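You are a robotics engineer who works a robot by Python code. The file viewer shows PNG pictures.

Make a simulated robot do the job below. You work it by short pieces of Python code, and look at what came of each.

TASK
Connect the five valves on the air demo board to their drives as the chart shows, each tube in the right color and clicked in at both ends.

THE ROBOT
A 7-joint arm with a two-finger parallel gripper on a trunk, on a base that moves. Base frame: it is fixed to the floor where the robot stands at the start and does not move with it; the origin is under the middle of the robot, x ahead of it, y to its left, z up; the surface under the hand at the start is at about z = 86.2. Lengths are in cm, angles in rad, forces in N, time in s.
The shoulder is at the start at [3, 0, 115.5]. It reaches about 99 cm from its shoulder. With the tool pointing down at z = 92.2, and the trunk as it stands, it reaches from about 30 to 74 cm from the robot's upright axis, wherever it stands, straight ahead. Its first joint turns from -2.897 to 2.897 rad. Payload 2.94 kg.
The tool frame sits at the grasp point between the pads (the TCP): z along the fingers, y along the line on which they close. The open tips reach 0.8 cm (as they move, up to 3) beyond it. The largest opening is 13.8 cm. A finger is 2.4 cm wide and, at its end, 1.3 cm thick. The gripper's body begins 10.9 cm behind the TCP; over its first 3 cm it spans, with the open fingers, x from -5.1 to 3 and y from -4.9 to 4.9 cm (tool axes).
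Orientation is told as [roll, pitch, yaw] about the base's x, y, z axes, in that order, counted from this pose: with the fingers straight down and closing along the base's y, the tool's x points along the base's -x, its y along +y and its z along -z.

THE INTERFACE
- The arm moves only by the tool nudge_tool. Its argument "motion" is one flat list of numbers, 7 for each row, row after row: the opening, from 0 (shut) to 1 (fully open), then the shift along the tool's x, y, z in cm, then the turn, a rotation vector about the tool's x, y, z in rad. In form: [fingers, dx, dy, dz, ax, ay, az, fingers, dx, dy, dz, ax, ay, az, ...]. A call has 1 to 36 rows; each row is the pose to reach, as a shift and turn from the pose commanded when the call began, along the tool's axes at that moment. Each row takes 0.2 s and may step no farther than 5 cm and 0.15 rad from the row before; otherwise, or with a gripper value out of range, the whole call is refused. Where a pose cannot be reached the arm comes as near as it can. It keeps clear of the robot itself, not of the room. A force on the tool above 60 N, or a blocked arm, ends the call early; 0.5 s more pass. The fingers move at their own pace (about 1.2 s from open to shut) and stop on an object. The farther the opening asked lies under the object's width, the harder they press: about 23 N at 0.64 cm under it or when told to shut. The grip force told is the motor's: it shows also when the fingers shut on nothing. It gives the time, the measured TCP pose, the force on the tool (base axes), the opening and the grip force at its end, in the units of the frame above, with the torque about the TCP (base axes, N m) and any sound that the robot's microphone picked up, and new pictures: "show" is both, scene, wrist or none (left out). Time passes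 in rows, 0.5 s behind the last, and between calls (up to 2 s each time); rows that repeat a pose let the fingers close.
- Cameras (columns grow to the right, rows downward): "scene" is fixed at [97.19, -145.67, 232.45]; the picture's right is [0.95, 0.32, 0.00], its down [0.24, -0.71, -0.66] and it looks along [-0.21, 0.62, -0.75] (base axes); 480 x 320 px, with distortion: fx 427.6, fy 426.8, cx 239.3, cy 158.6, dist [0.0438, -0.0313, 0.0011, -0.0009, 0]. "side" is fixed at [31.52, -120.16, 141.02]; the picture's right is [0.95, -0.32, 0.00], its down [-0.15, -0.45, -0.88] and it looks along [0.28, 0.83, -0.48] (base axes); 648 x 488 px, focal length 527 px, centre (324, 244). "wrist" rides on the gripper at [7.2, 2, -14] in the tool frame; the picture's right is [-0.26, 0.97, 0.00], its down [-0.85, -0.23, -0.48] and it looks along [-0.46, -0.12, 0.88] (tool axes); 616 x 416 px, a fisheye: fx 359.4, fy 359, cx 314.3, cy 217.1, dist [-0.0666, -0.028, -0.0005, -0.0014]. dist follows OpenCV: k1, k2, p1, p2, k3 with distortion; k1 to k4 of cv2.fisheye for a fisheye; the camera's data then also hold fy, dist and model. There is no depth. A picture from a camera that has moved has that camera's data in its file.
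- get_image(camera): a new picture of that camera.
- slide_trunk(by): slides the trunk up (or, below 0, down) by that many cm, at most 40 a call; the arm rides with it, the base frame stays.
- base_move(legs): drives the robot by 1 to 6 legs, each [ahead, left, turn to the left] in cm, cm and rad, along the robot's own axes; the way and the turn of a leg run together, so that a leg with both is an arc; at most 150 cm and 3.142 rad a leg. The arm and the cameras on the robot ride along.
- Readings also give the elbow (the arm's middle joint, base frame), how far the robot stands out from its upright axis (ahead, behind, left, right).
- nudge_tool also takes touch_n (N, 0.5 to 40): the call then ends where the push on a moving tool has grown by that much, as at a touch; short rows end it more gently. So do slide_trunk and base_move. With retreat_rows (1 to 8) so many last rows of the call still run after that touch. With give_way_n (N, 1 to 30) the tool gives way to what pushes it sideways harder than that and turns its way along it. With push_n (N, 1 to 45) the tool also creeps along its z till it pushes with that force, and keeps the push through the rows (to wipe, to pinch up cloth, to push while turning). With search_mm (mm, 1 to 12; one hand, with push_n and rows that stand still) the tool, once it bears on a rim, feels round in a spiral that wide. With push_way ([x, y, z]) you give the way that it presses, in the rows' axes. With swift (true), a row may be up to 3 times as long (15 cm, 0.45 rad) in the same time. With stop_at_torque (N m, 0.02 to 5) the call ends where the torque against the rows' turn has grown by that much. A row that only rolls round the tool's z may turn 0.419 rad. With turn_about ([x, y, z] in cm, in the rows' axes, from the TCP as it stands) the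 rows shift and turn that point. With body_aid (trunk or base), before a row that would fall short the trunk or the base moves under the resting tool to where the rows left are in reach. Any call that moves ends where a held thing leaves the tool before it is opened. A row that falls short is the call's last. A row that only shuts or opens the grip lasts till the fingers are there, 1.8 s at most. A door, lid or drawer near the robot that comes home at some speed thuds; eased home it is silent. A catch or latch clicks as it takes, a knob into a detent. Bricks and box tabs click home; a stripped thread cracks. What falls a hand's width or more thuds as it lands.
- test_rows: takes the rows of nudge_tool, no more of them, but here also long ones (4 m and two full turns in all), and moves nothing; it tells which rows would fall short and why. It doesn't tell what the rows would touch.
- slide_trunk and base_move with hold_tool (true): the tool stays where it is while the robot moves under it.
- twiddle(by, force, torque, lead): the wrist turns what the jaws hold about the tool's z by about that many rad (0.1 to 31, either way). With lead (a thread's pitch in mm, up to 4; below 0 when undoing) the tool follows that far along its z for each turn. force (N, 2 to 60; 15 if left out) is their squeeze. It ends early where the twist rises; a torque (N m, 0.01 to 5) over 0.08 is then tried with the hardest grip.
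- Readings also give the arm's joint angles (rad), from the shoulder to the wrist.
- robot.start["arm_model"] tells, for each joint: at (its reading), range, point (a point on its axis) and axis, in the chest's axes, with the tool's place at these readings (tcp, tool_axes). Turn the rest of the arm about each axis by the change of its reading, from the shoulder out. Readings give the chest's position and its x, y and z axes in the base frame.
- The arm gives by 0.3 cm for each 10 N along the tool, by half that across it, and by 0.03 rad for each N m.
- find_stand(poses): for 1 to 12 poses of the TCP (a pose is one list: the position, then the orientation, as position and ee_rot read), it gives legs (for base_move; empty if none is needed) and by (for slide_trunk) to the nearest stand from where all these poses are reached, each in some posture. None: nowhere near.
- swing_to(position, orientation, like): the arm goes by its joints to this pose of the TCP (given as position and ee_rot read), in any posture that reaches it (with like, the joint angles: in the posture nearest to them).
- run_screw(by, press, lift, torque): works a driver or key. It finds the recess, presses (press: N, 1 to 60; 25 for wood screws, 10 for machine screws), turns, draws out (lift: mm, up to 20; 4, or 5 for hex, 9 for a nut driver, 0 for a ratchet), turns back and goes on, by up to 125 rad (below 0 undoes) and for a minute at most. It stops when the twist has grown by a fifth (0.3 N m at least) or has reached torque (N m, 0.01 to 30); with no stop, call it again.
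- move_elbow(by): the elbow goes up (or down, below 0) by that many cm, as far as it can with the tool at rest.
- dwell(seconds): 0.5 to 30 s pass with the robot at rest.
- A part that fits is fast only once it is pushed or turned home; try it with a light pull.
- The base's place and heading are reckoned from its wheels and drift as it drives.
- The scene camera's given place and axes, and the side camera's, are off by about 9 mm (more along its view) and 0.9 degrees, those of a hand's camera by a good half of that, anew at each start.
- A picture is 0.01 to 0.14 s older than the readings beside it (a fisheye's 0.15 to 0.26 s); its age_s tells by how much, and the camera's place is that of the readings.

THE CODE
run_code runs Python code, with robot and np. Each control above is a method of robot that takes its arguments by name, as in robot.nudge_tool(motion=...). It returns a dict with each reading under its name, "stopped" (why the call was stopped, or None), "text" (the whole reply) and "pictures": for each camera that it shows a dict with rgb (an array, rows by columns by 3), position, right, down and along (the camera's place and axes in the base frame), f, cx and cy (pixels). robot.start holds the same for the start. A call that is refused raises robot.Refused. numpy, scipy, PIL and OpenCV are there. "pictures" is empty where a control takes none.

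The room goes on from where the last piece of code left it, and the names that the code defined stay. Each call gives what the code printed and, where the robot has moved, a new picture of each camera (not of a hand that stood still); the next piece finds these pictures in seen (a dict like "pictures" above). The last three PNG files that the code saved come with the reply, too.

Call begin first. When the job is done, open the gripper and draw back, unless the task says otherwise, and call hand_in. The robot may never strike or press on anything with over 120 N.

Request:
begin()

```text
The code runs in /workdir/runs/start0.
clock: 0.0
position: [37.7, -21.24, 116.57]
ee_rot: [0.002, 0.001, 0.001]
contact_force: [-0.4, 0.9, -0.9]
wrist_torque: [-0.02, -0.01, 0.02]
opening: 13.8
finger_force: 0.1
joint angles: [0.122, 0.087, -0.456, 1.798, 0.04, 1.265, -0.588]
elbow: [8.79, -2.45, 151.14]
trunk travel left (down, up): [-37.5, 7.9]
robot x, y, heading: [-0.42, 0.05, -0.004]
stands out: [42.8, 28.3, 28.3, 30.5]
chest position: [0.01, -0.02, 115.64]
chest axes: [[1.0, 0.0, 0.0], [0.0, 1.0, 0.0], [0.0, 0.0, 1.0]]
at 0 s; pictures: scene, wrist, side
```

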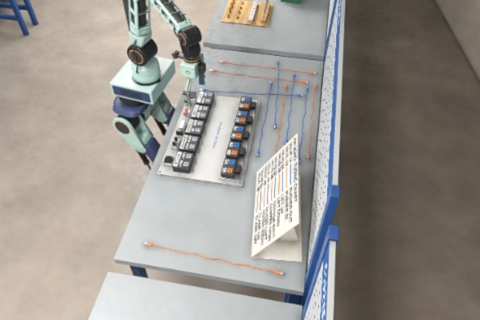

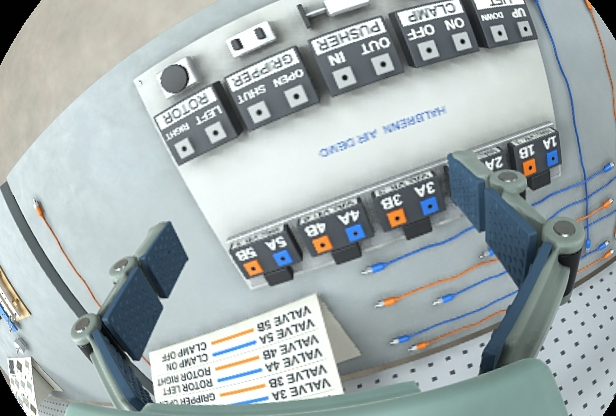

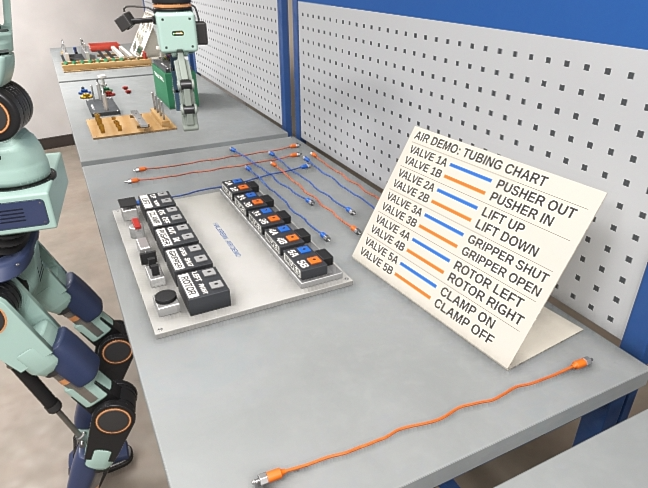

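```python
import cv2, os
from PIL import Image
print(robot.start.keys())
for k,v in robot.start.items():
    if k not in('pictures',): print(k, v)
P=robot.start['pictures']
for k,v in P.items():
    print(k,{a:(b if a!='rgb' else b.shape) for a,b in v.items()})
def save(im,name,s=1):
    if s!=1: im=cv2.resize(im,None,fx=s,fy=s,interpolation=cv2.INTER_CUBIC)
    Image.fromarray(im).save(name)
save(P['side']['rgb'],'a.png',2.2)
save(P['scene']['rgb'][30:300,100:350],'b.png',4)
save(P['wrist']['rgb'][::-1,::-1].copy(),'c.png',2.2)
print(os.listdir('.'))
```

```text
dict_keys(['stopped', 'text', 'clock', 'position', 'ee_rot', 'contact_force', 'wrist_torque', 'opening', 'finger_force', 'joint angles', 'elbow', 'trunk travel left (down, up)', 'robot x, y, heading', 'stands out', 'chest position', 'chest axes', 'pictures', 'arm_model'])
stopped None
text clock: 0.0
position: [37.7, -21.24, 116.57]
ee_rot: [0.002, 0.001, 0.001]
contact_force: [-0.4, 0.9, -0.9]
wrist_torque: [-0.02, -0.01, 0.02]
opening: 13.8
finger_force: 0.1
joint angles: [0.122, 0.087, -0.456, 1.798, 0.04, 1.265, -0.588]
elbow: [8.79, -2.45, 151.14]
trunk travel left (down, up): [-37.5, 7.9]
robot x, y, heading: [-0.42, 0.05, -0.004]
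stands out: [42.8, 28.3, 28.3, 30.5]
chest position: [0.01, -0.02, 115.64]
chest axes: [[1.0, 0.0, 0.0], [0.0, 1.0, 0.0], [0.0, 0.0, 1.0]]
clock 0.0
position [37.7, -21.24, 116.57]
ee_rot [0.002, 0.001, 0.001]
contact_force [-0.4, 0.9, -0.9]
wrist_torque [-0.02, -0.01, 0.02]
opening 13.8
finger_force 0.1
joint angles [0.122, 0.087, -0.456, 1.798, 0.04, 1.265, -0.588]
elbow [8.79, -2.45, 151.14]
trunk travel left (down, up) [-37.5, 7.9]
robot x, y, heading [-0.42, 0.05, -0.004]
stands out [42.8, 28.3, 28.3, 30.5]
chest position [0.01, -0.02, 115.64]
chest axes [[1.0, 0.0, 0.0], [0.0, 1.0, 0.0], [0.0, 0.0, 1.0]]
arm_model {'at': [0.122, 0.08762, -0.45605, 1.79786, 0.04049, 1.26536, -0.5887], 'range': [[-2.86234, 2.86234], [-1.46608, 2.05949], [-2.56563, 2.56563], [0.03491, 2.56563], [-2.86234, 2.86234], [-2.00713, 2.00713], [-3.00197, 3.00197]], 'point': [[3.0, 0.0, -14.0], [3.0, 0.0, 0.0], [3.94, -0.12, 10.76], [8.98, -2.25, 35.59], [18.79, -8.64, 35.48], [37.67, -21.24, 28.33], [37.67, -21.24, 21.33]], 'axis': [[0.0, 0.0, -1.0], [0.1217, 0.9926, 0.0], [0.0868, -0.0106, 0.9962], [0.5448, 0.8377, -0.0385], [0.7931, -0.5296, -0.3007], [0.5554, 0.8316, 0.0001], [0.0001, 0.0001, -1.0]], 'slides': [False, False, False, False, False, False, False], 'tcp': [37.67, -21.24, 1.13], 'tool_axes': [[-1.0, 0.0001, -0.0001], [0.0001, 1.0, 0.0001], [0.0001, 0.0001, -1.0]]}
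scene {'position': array([  97.19, -145.67,  232.45]), 'right': array([0.9478, 0.3188, 0.    ]), 'down': array([ 0.2404, -0.7147, -0.6568]), 'along': array([-0.2094,  0.6225, -0.7541]), 'f': 427.6, 'cx': 239.3, 'cy': 158.6, 'fy': 426.8, 'dist': array([ 0.0438, -0.0313,  0.0011, -0.0009,  0.    ]), 'model': 'radial', 'age_s': 0.038, 'rgb': (320, 480, 3)}
wrist {'position': array([ 30.47, -19.22, 130.64]), 'right': array([ 0.2625,  0.965 , -0.0013]), 'down': array([ 0.8486, -0.2303,  0.4762]), 'along': array([ 0.4592, -0.1261, -0.8794]), 'f': 359.4, 'cx': 314.3, 'cy': 217.1, 'fy': 359.0, 'dist': array([-0.0666, -0.028 , -0.0005, -0.0014]), 'model': 'fisheye', 'age_s': 0.225, 'rgb': (416, 616, 3)}
side {'position': array([  31.52, -120.16,  141.02]), 'right': array([ 0.9469, -0.3214,  0.    ]), 'down': array([-0.1528, -0.4501, -0.8798]), 'along': array([ 0.2828,  0.8331, -0.4753]), 'f': 527.0, 'cx': 324.0, 'cy': 244.0, 'age_s': 0.015, 'rgb': (488, 648, 3)}
['now.json', '.link', '.new', 'a.png', '.mark', 'c.png', '.shown', 'printed.txt', 'pics', 'b.png']
at 0 s; pictures: a.png, b.png, c.png
```

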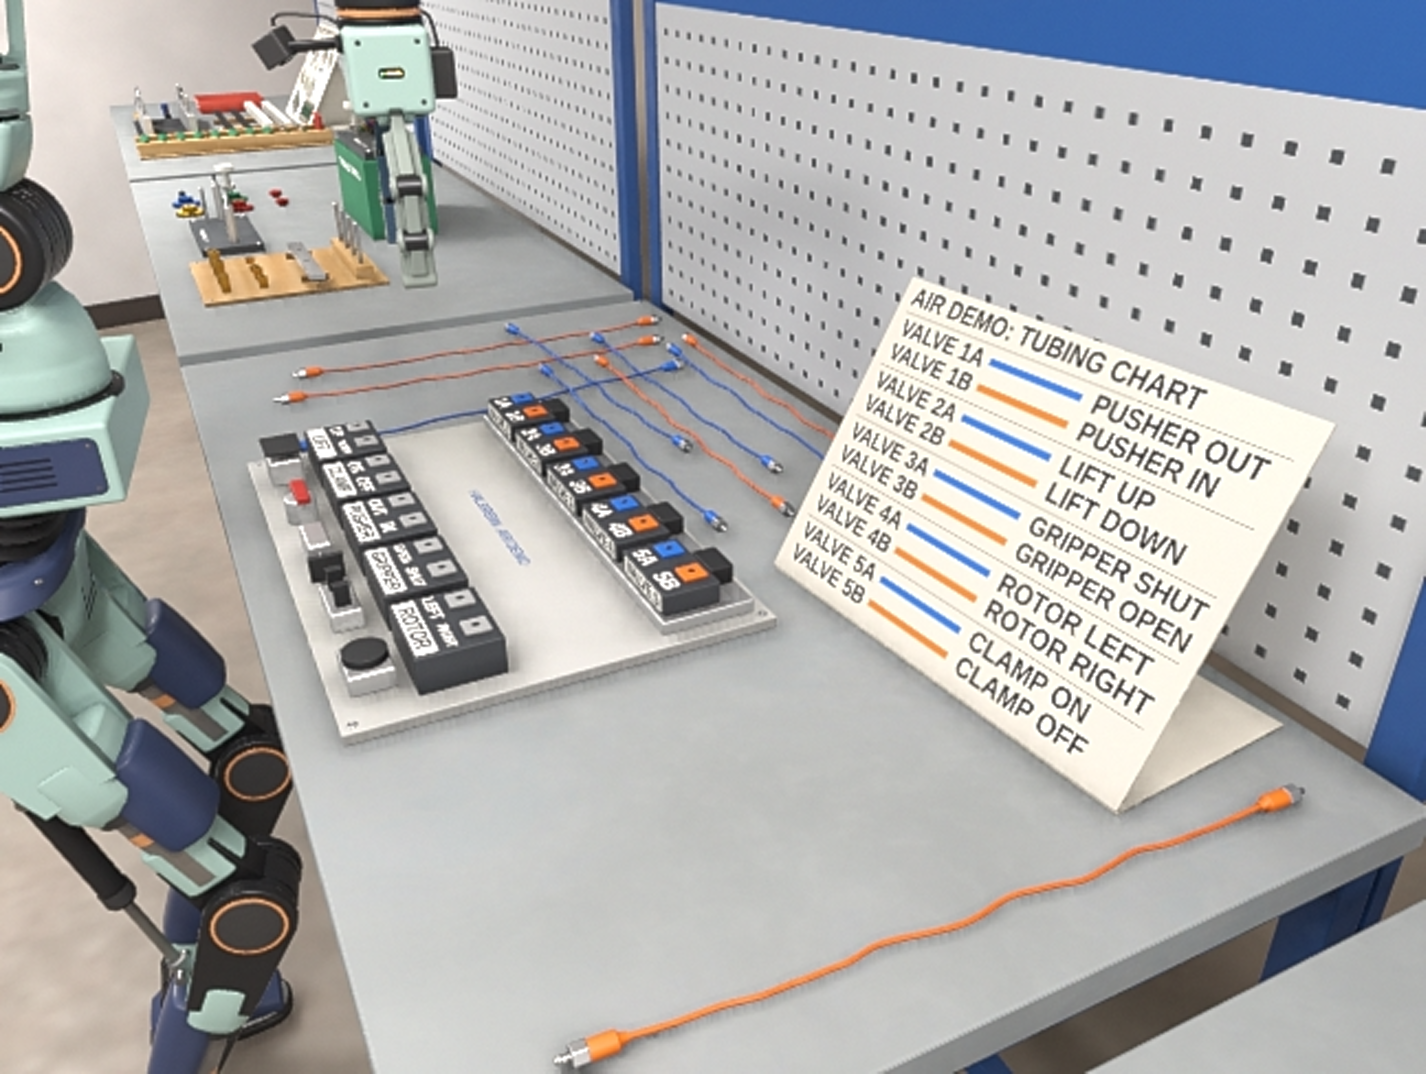

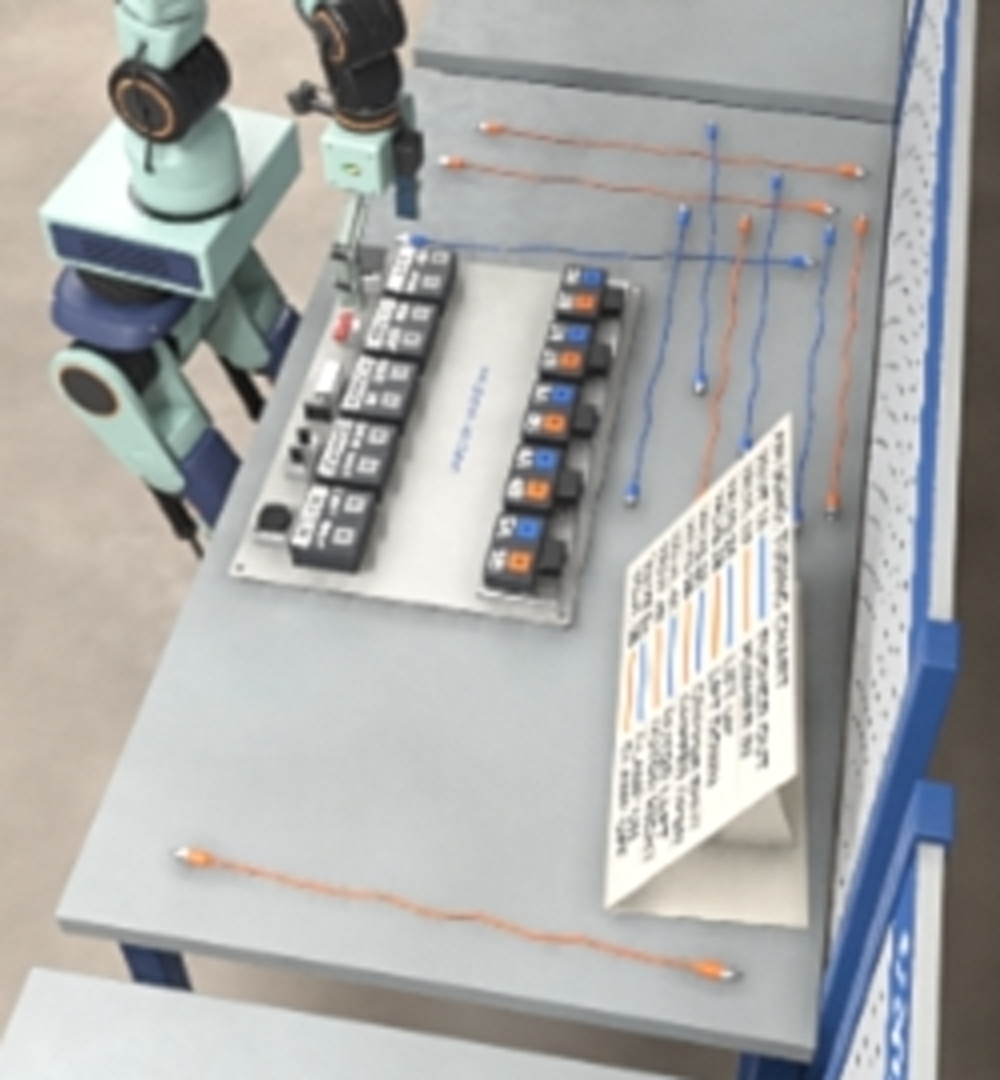

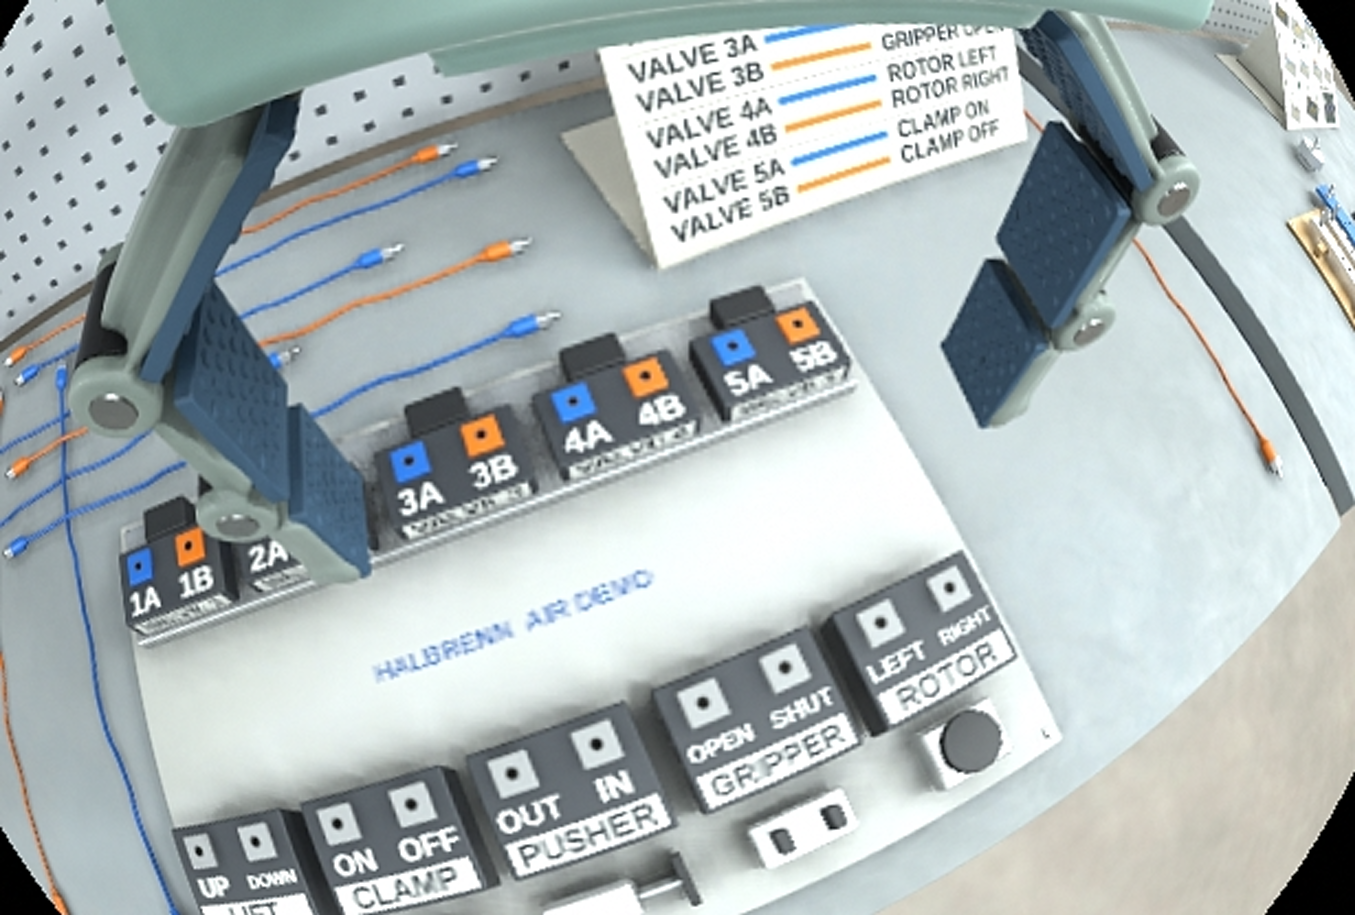

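```python
import pickle
from scipy.spatial.transform import Rotation as Rot
from scipy.optimize import least_squares
np.set_printoptions(precision=2,suppress=True,linewidth=150)
R0=np.diag([-1.,1,-1])
def rpy2R(r): return Rot.from_euler('xyz',r).as_matrix()@R0
def R2rpy(R): return Rot.from_matrix(R@R0).as_euler('xyz')
def unit(v): v=np.array(v,float); return v/np.linalg.norm(v)
def camR(c): 
    M=np.array([c['right'],c['down'],c['along']],float).T
    U,S,Vt=np.linalg.svd(M); return U@Vt
def proj(c,X):
    X=np.atleast_2d(np.array(X,float)); Y=(X-c['position'])@camR(c)
    f=c['f']; fy=c.get('fy',f)
    if c.get('model')=='fisheye':
        r=np.hypot(Y[:,0],Y[:,1])+1e-12; th=np.arctan2(r,Y[:,2]); k=c['dist']
        td=th*(1+k[0]*th**2+k[1]*th**4+k[2]*th**6+k[3]*th**8)
        return np.c_[f*td*Y[:,0]/r+c['cx'],fy*td*Y[:,1]/r+c['cy']]
    x=Y[:,0]/Y[:,2]; y=Y[:,1]/Y[:,2]
    if 'dist' in c:
        k=c['dist']; r2=x*x+y*y; s=1+k[0]*r2+k[1]*r2*r2+k[4]*r2**3
        x,y=x*s+2*k[2]*x*y+k[3]*(r2+2*x*x), y*s+k[2]*(r2+2*y*y)+2*k[3]*x*y
    return np.c_[f*x+c['cx'],fy*y+c['cy']]
def ray(c,uv):
    uv=np.atleast_2d(np.array(uv,float)); f=c['f']; fy=c.get('fy',f)
    x=(uv[:,0]-c['cx'])/f; y=(uv[:,1]-c['cy'])/fy
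    if c.get('model')=='fisheye':
        td=np.hypot(x,y)+1e-12; th=td.copy(); k=c['dist']
        for i in range(15):
            g=th*(1+k[0]*th**2+k[1]*th**4+k[2]*th**6+k[3]*th**8)-td
            dg=1+3*k[0]*th**2+5*k[1]*th**4+7*k[2]*th**6+9*k[3]*th**8
            th=th-g/dg
        D=np.c_[np.sin(th)*x/td,np.sin(th)*y/td,np.cos(th)]
    else:
        if 'dist' in c:
            K=np.array([[f,0,c['cx']],[0,fy,c['cy']],[0,0,1]])
            p=cv2.undistortPoints(uv.reshape(-1,1,2),K,np.array(c['dist'])).reshape(-1,2); x,y=p.T
        D=np.c_[x,y,np.ones_like(x)]; D/=np.linalg.norm(D,axis=1)[:,None]
    return D@camR(c).T
def onz(c,uv,z):
    D=ray(c,uv); t=(z-c['position'][2])/D[:,2]; return c['position']+D*t[:,None]
def tri(cs,uvs):
    A=np.zeros((3,3)); b=np.zeros(3)
    for c,uv in zip(cs,uvs):
        d=ray(c,uv)[0]; M=np.eye(3)-np.outer(d,d); A+=M; b+=M@c['position']
    X=np.linalg.solve(A,b)
    return X,[float(np.linalg.norm(proj(c,X)[0]-uv).round(1)) for c,uv in zip(cs,uvs)]
def ortho(c,x0,x1,y0,y1,z,s=15):
    # top view: up = +x, left = +y
    xs=np.arange(x1,x0,-1/s); ys=np.arange(y1,y0,-1/s)
    X,Y=np.meshgrid(xs,ys,indexing='ij')
    uv=proj(c,np.c_[X.ravel(),Y.ravel(),np.full(X.size,z)]).astype(np.float32)
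    im=cv2.remap(c['rgb'],uv[:,0].reshape(X.shape),uv[:,1].reshape(X.shape),cv2.INTER_CUBIC)
    return im
def grid(im,x0,x1,y0,y1,s,step=10):
    im=im.copy()
    for x in np.arange(np.ceil(x0/step)*step,x1+.01,step):
        r=int(round((x1-x)*s)); cv2.line(im,(0,r),(14,r),(255,0,0),1); cv2.putText(im,'%g'%x,(16,r+4),0,0.45,(255,0,0),1,cv2.LINE_AA)
        for y in np.arange(np.ceil(y0/step)*step,y1+.01,step):
            cv2.drawMarker(im,(int(round((y1-y)*s)),r),(255,0,0),cv2.MARKER_CROSS,5)
    for y in np.arange(np.ceil(y0/step)*step,y1+.01,step):
        q=int(round((y1-y)*s)); cv2.line(im,(q,0),(q,10),(255,0,0),1); cv2.putText(im,'%g'%y,(q-10,24),0,0.45,(255,0,0),1,cv2.LINE_AA)
    return im
def top(c,x0,x1,y0,y1,z,s=15,step=10): return grid(ortho(c,x0,x1,y0,y1,z,s),x0,x1,y0,y1,s,step)
save(top(P['scene'],15,105,-100,50,86.5,10),'a.png')
save(top(P['side'],15,105,-100,50,86.5,10),'b.png')
save(top(P['wrist'],15,105,-100,50,86.5,10),'c.png')
```

```text
at 0 s; pictures: a.png, b.png, c.png
```

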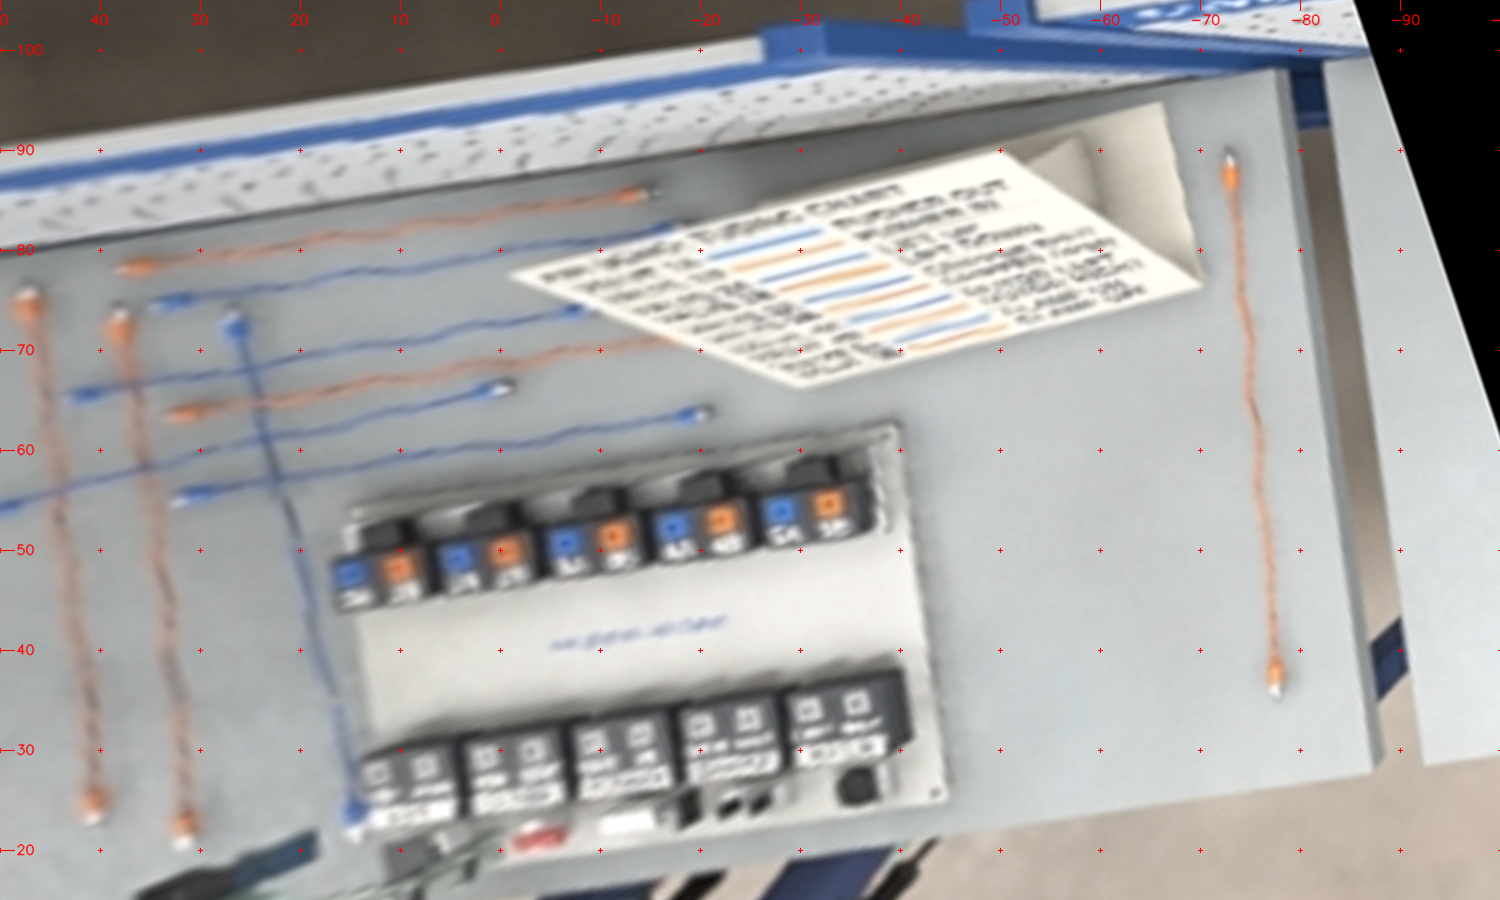

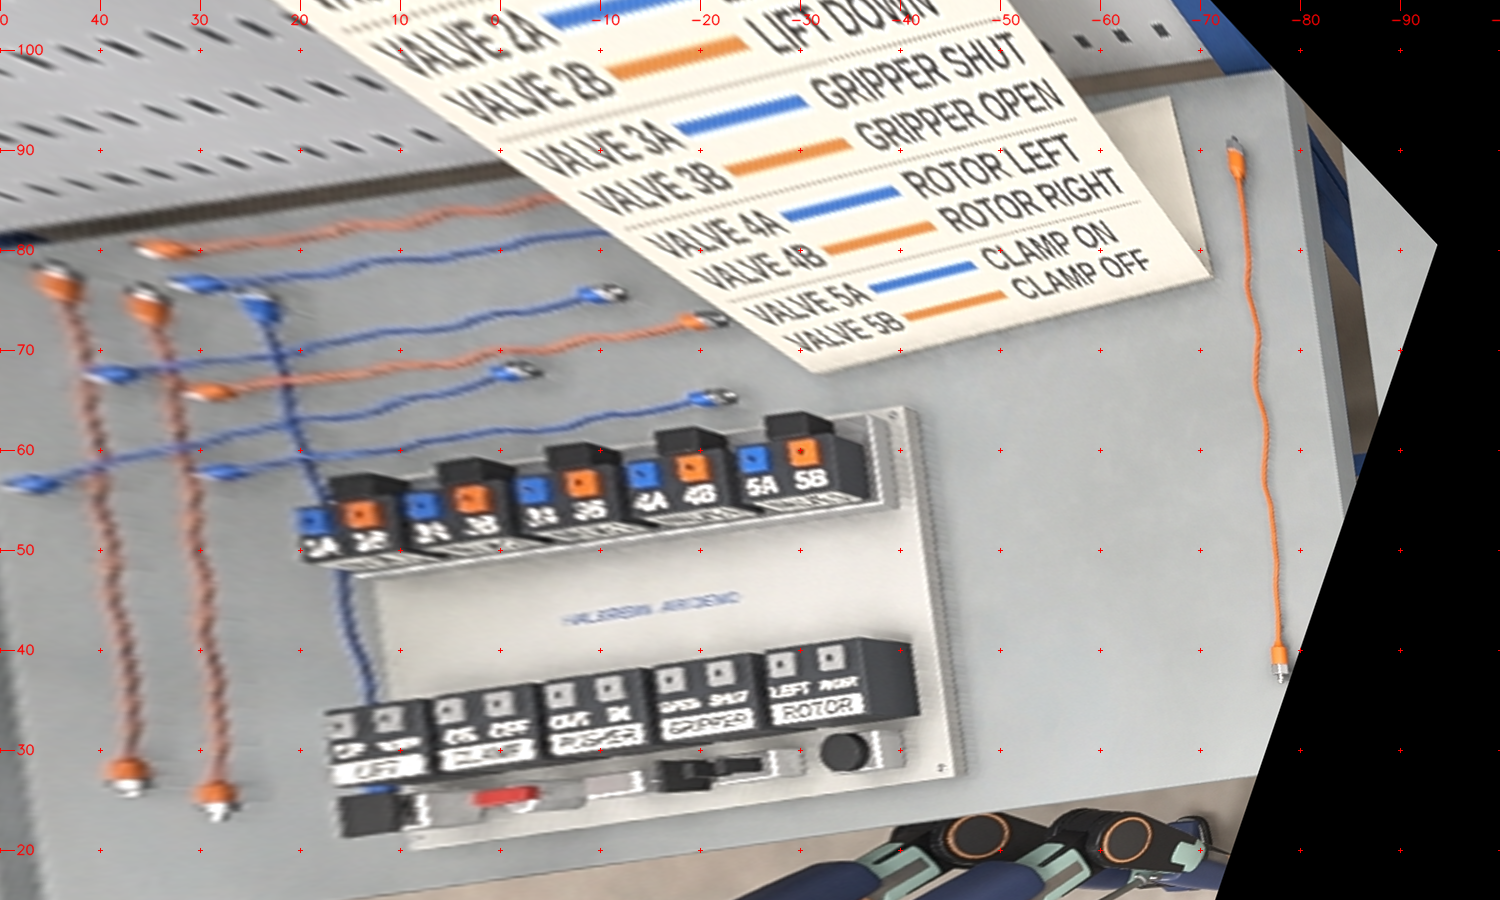

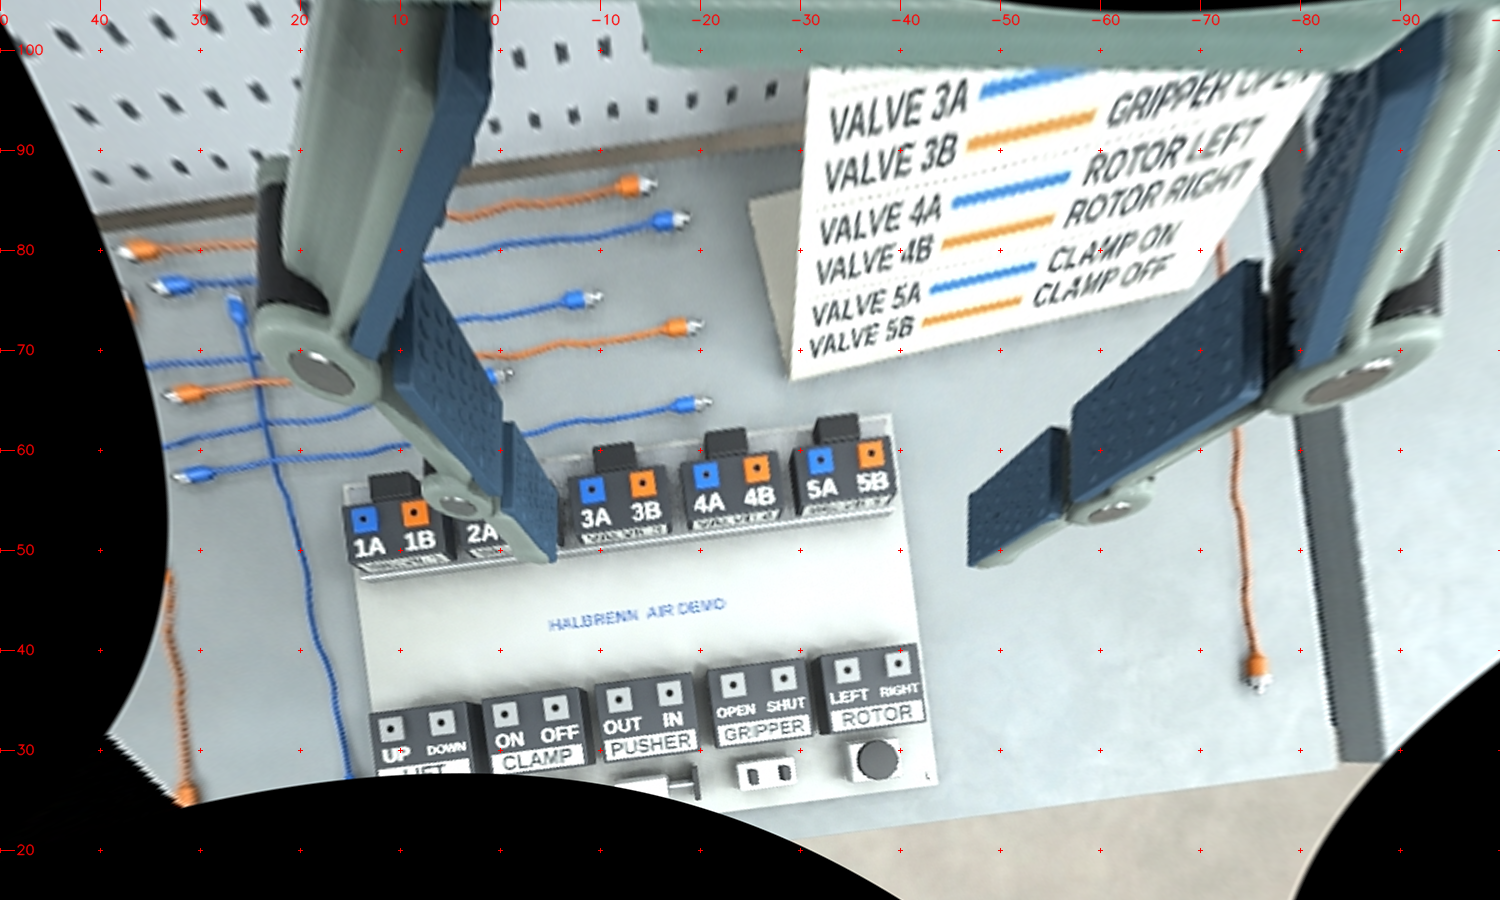

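```python
S={'last':robot.start,'g':1.0}
def upd(r):
    S['last']=r; return r
def pose(r=None):
    r=r or S['last']; return np.array(r['position'],float),rpy2R(r['ee_rot'])
def brief(r):
    print('t',r['clock'],'p',r['position'],'rot',r['ee_rot'],'F',r['contact_force'],'T',r['wrist_torque'],'open',r['opening'],'ff',r['finger_force'],'q',np.round(r['joint angles'],2),'stop',r['stopped'])
    extra=[l for l in r['text'].split('\n') if l.split(':')[0] not in('clock','position','ee_rot','contact_force','wrist_torque','opening','finger_force','joint angles','elbow','trunk travel left (down, up)','robot x, y, heading','stands out','chest position','chest axes')]
    if extra: print('   ',extra)
def mkrows(way,g,p0,Rc,ds=3.0,da=0.12):
    rows=[]; pp,Rp=p0,Rc
    for w in way:
        p,R=np.array(w[0],float),w[1]
        rv=Rot.from_matrix(Rp.T@R).as_rotvec()
        n=max(1,int(np.ceil(max(np.linalg.norm(p-pp)/ds,np.linalg.norm(rv)/da))))
        for i in range(1,n+1):
            rows.append((pp+(p-pp)*i/n, Rp@Rot.from_rotvec(rv*i/n).as_matrix()))
        pp,Rp=p,R
    return rows
def flat(rows,g,p0,Rc):
    out=[]
    for p,R in rows: out+= [float(g)]+list(map(float,Rc.T@(p-p0)))+list(map(float,Rot.from_matrix(Rc.T@R).as_rotvec()))
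    return out
def path(way,g=None,ds=3.0,da=0.12,quiet=False,**kw):
    if g is None: g=S['g']
    S['g']=g
    p0,Rc=pose(); rows=mkrows(way,g,p0,Rc,ds,da)
    while rows:
        p0,Rc=pose()
        k=min(36,len(rows))
        while Rot.from_matrix(Rc.T@rows[k-1][1]).magnitude()>2.9 or any(Rot.from_matrix(Rc.T@rr[1]).magnitude()>2.9 for rr in rows[:k]): k-=1
        r=upd(robot.nudge_tool(motion=flat(rows[:k],g,p0,Rc),**kw)); rows=rows[k:]
        if r['stopped']: break
    if not quiet or r['stopped']: brief(r)
    return r
def goto(p,R=None,g=None,**kw):
    if R is None: R=pose()[1]
    return path([(p,R)],g,**kw)
def test(way,ds=20,da=0.5):
    p0,Rc=pose(); rows=mkrows(way,S['g'],p0,Rc,ds,da)
    r=robot.test_rows(motion=flat(rows,S['g'],p0,Rc)); return r['text']
def snap(cam='wrist'):
    r=robot.get_image(camera=cam); c=dict(r['pictures'][cam]); 
    if 'position' in r: upd(r)
    c['tp'],c['tR']=pose(); c['open']=S['last']['opening']
    return c
V=[]
r=robot.get_image(camera='wrist'); print(r.keys(), r['text'])
V.append(snap())
for p,e in [([38,-2,110],[0,0,0]),([38,-28,108],[0,0,0.3]),([42,-14,106],[0,0.35,0.12])]:
    goto(p,rpy2R(e)); robot.dwell(seconds=0.5); V.append(snap())
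for i in range(3): save(V[i+1]['rgb'][::-1,::-1].copy(),'abc'[i]+'.png',2)
```

```text
dict_keys(['stopped', 'text', 'taken', 'pictures']) taken
t 1.9 p [38.06, -1.96, 110.55] rot [-0.004, 0.0, -0.002] F [-0.4, 0.1, 0.3] T [0.04, -0.02, 0.0] open 13.8 ff 0.0 q [-0.14 -0.02 -0.19  2.09 -0.01  1.07 -0.05] stop None
    ["joints allow a turn about the tool's z of: [2.967, -2.967]"]
t 4.6 p [37.94, -28.02, 107.51] rot [0.004, -0.004, 0.299] F [-0.4, 0.3, 0.5] T [0.01, 0.01, -0.02] open 13.8 ff 0.2 q [ 0.31  0.29 -0.43  1.83  0.14  1.05 -1.1 ] stop None
    ["joints allow a turn about the tool's z of: [4.887, -2.094]"]
t 6.6 p [41.68, -14.16, 105.93] rot [-0.005, 0.349, 0.123] F [-0.1, 0.0, 0.1] T [0.01, -0.04, -0.02] open 13.8 ff 0.1 q [-0.05  0.46 -0.41  1.69  0.02  1.34 -0.48] stop None
    ["joints allow a turn about the tool's z of: [4.363, -2.793]"]
at 7 s; pictures: scene, wrist, side, a.png, b.png, c.png
```

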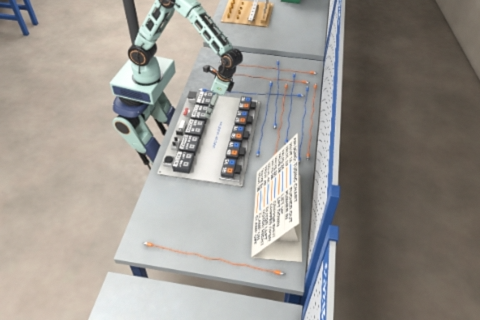

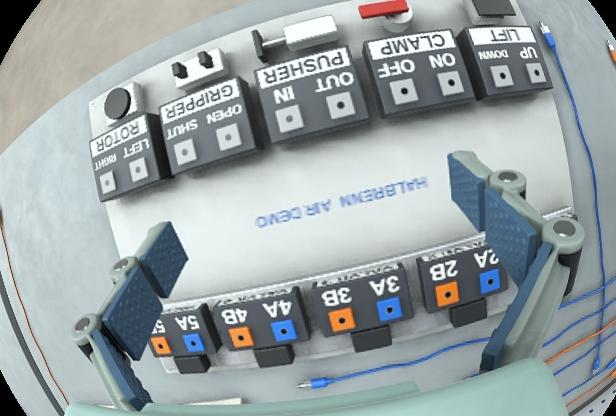

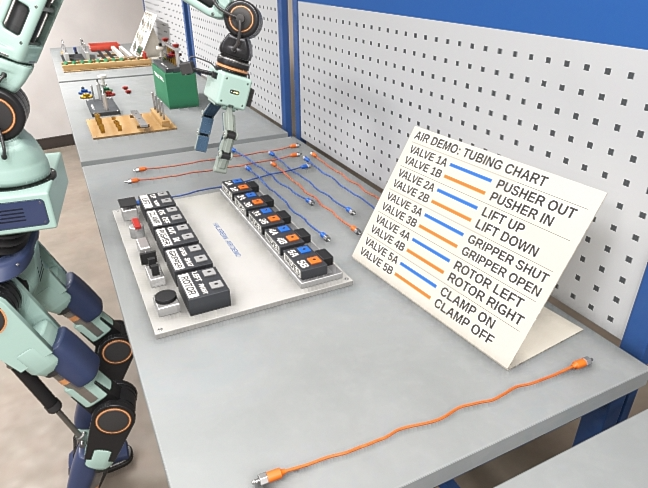

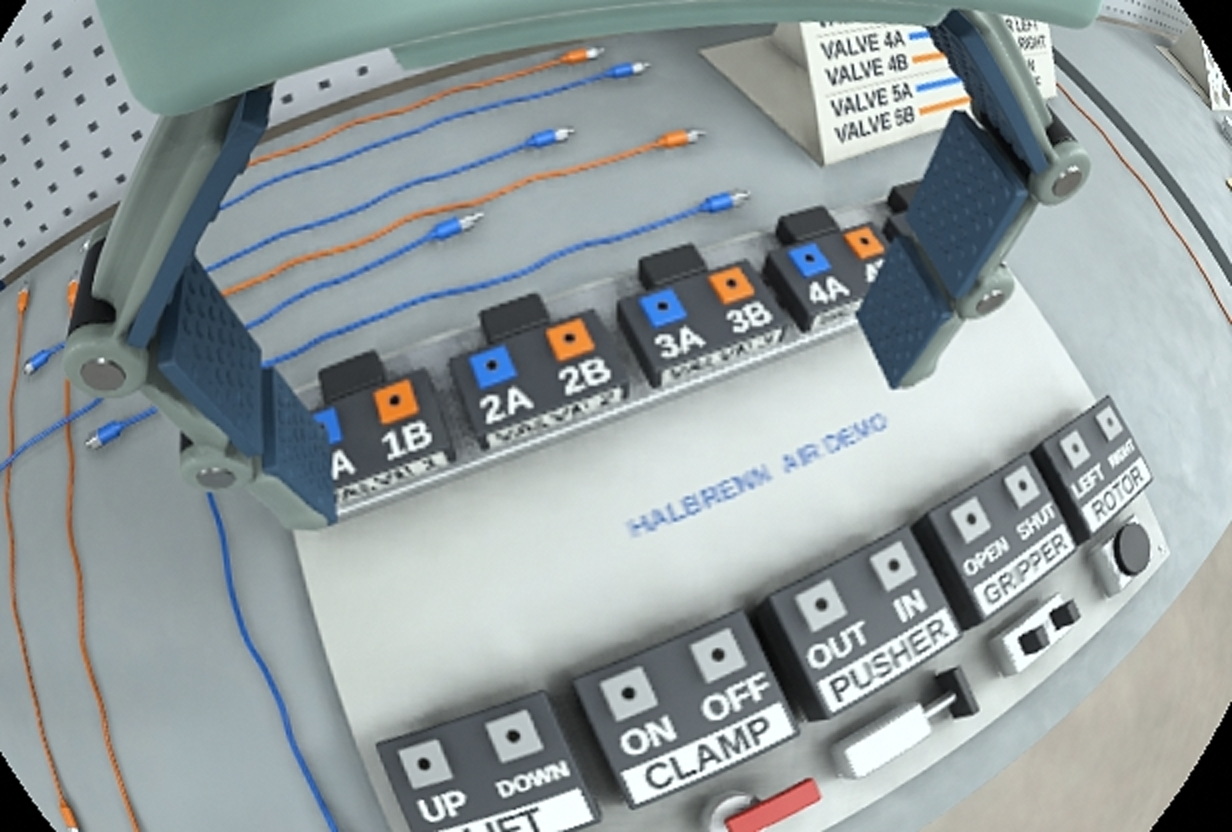

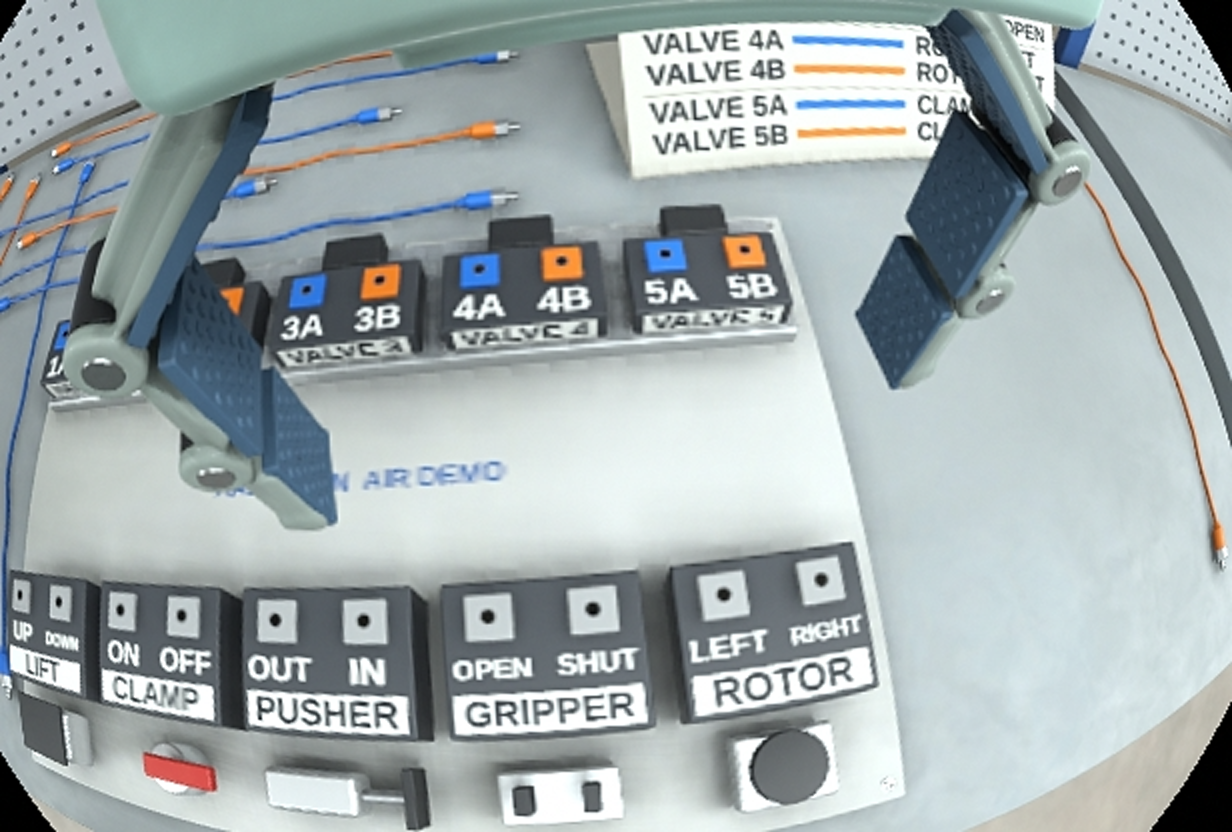

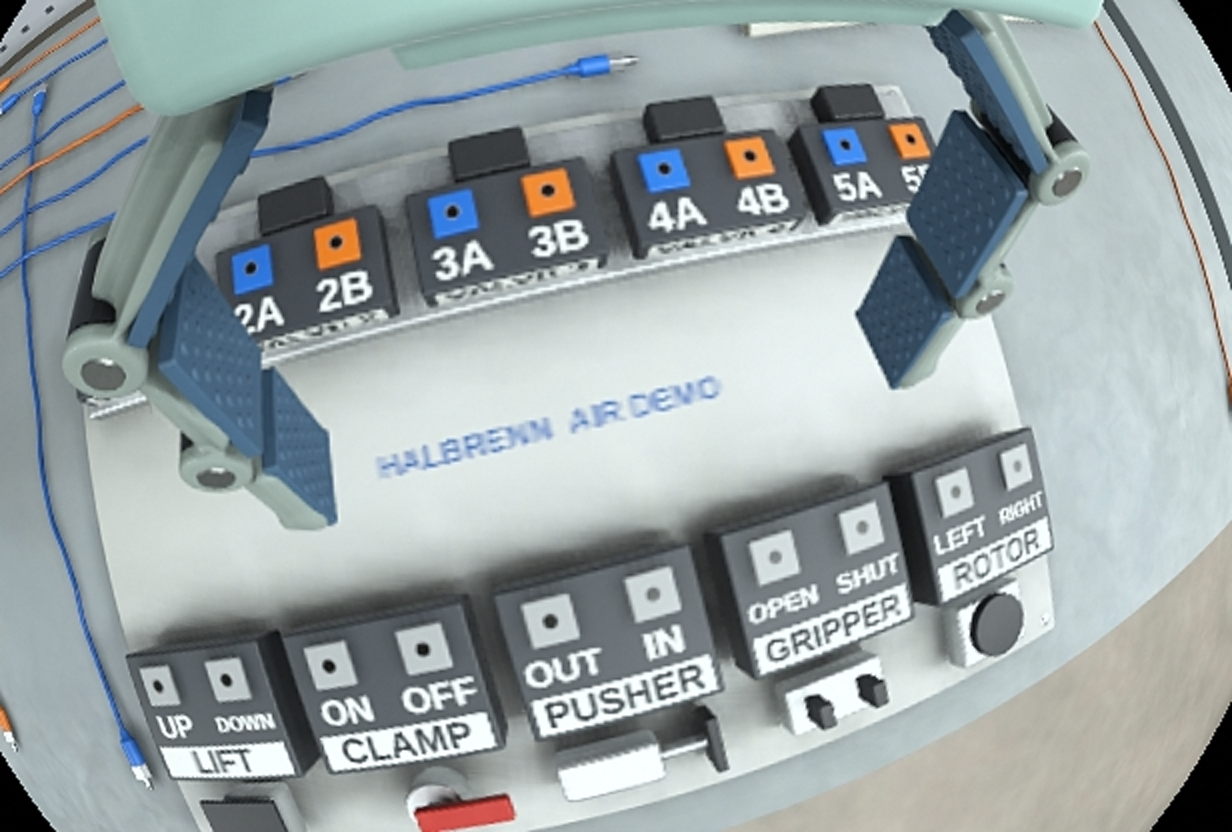

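```python
c0=robot.start['pictures']['wrist']; p0_,R0_=pose(robot.start)
MNT_R=R0_.T@camR(c0); MNT_p=R0_.T@(c0['position']-p0_)
print(MNT_R,MNT_p)
def settle(t=0.5): return upd(robot.dwell(seconds=t))
def snap(cam='wrist'):
    c=dict(robot.get_image(camera=cam)['pictures'][cam]); c['open']=S['last']['opening']; c['tp'],c['tR']=pose()
    return c
def mv(p,R=None,g=None,quiet=False,**kw):
    r=goto(p,R,g,quiet=True,**kw)
    if not r['stopped']:
        r=settle()
        if not quiet: brief(r)
    return r
r=settle(); brief(r)
print(onz(V[3],[[0,0]],90))
for p,e in [([36,2,101],[0,0.3,0.1]),([36,-28,101],[0,0.3,-0.5]),([42,-28,101],[0,0.0,0.6]),([45,2,101],[0,0,-0.5]),([45,-12,103],[0,0.3,1.3]),([45,-12,103],[0,0.3,-1.2]),([44,-12,104],[0,-0.4,0.1])]:
    mv(p,rpy2R(e)); V.append(snap())
for c in V[4:]:
    print(c['tR'].T@(c['position']-c['tp']), Rot.from_matrix(MNT_R.T@c['tR'].T@camR(c)).as_rotvec()*1000)
def mosaic(ims,n):
    h=max(i.shape[0] for i in ims); w=max(i.shape[1] for i in ims)
    m=-(-len(ims)//n); out=np.zeros((h*m,w*n,3),np.uint8)
    for k,i in enumerate(ims): out[k//n*h:k//n*h+i.shape[0],k%n*w:k%n*w+i.shape[1]]=i
    return out
save(mosaic([c['rgb'][::-1,::-1] for c in V[4:]],3),'a.png')
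```

```text
[[-0.26 -0.85 -0.46]
 [ 0.96 -0.23 -0.13]
 [ 0.   -0.48  0.88]] [  7.24   2.06 -14.06]
t 7.6 p [41.72, -14.2, 105.91] rot [-0.001, 0.349, 0.123] F [0.0, 0.0, 0.3] T [-0.02, -0.01, -0.01] open 13.8 ff 0.1 q [-0.05  0.46 -0.41  1.69  0.02  1.34 -0.48] stop None
    ['mean force: [0.0, 0.08, 0.02]']
[[-115.95 -196.72   90.  ]]
t 9.7 p [36.35, 2.14, 100.84] rot [-0.004, 0.305, 0.096] F [0.0, 0.4, -0.3] T [-0.04, 0.02, 0.01] open 13.8 ff 0.0 q [-0.32  0.32 -0.29  2.03  0.08  1.11 -0.11] stop None
    ['mean force: [0.03, -0.23, -0.43]']
t 12.8 p [36.0, -28.17, 100.7] rot [-0.001, 0.301, -0.499] F [0.4, -0.1, 0.7] T [-0.03, -0.05, -0.03] open 13.8 ff 0.1 q [ 0.27  0.59 -0.55  1.68  0.22  1.25 -0.39] stop None
    ['mean force: [-0.54, 0.01, 0.38]']
t 15.7 p [41.87, -27.72, 101.27] rot [-0.003, -0.004, 0.599] F [0.3, 0.0, 0.2] T [-0.01, 0.01, 0.02] open 13.8 ff 0.1 q [ 0.4   0.43 -0.27  1.81  0.14  0.92 -1.34] stop None
    ['mean force: [-0.02, -0.17, 0.06]']
t 18.6 p [44.84, 2.12, 101.12] rot [0.001, 0.006, -0.496] F [0.2, 0.2, 0.0] T [0.01, 0.04, -0.01] open 13.8 ff 0.0 q [-0.37  0.31 -0.37  2.01  0.15  0.86  0.41] stop None
    ['mean force: [-0.34, -0.05, -0.11]']
t 22.6 p [45.1, -12.14, 102.99] rot [0.001, 0.301, 1.294] F [1.4, 0.0, 0.1] T [0.0, -0.03, -0.03] open 13.8 ff 0.1 q [-0.04  0.34 -0.17  1.91 -0.29  0.96 -1.24] stop None
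    ['mean force: [0.19, 0.24, -0.07]']
t 27.7 p [45.12, -12.08, 102.84] rot [0.0, 0.3, -1.197] F [0.6, -0.6, -0.1] T [-0.02, -0.02, 0.01] open 13.8 ff 0.0 q [-0.    0.5  -0.54  1.74  0.46  1.24  0.48] stop None
    ['mean force: [0.06, -0.1, 0.21]']
t 31.3 p [43.82, -12.0, 104.11] rot [0.0, -0.402, 0.098] F [-0.3, 0.6, 1.0] T [0.02, 0.06, 0.02] open 13.8 ff 0.0 q [ 0.06  0.06 -0.35  2.28  0.47  0.49 -0.89] stop None
    ['mean force: [0.04, -0.14, -0.23]']
[  7.13   1.82 -14.03] [2.06 4.17 1.43]
[  7.29   1.89 -13.88] [-0.4   5.21  1.65]
[  7.12   2.04 -14.15] [ 0.13  3.3  -0.08]
[  7.36   1.91 -14.02] [ 1.91  4.61 -0.27]
[  7.24   1.88 -14.06] [1.64 3.8  0.82]
[  7.34   2.01 -14.04] [ 2.12  4.13 -0.69]
[  7.09   1.93 -13.94] [ 4.25  3.79 -2.2 ]
at 31 s; pictures: scene, wrist, side, a.png
```

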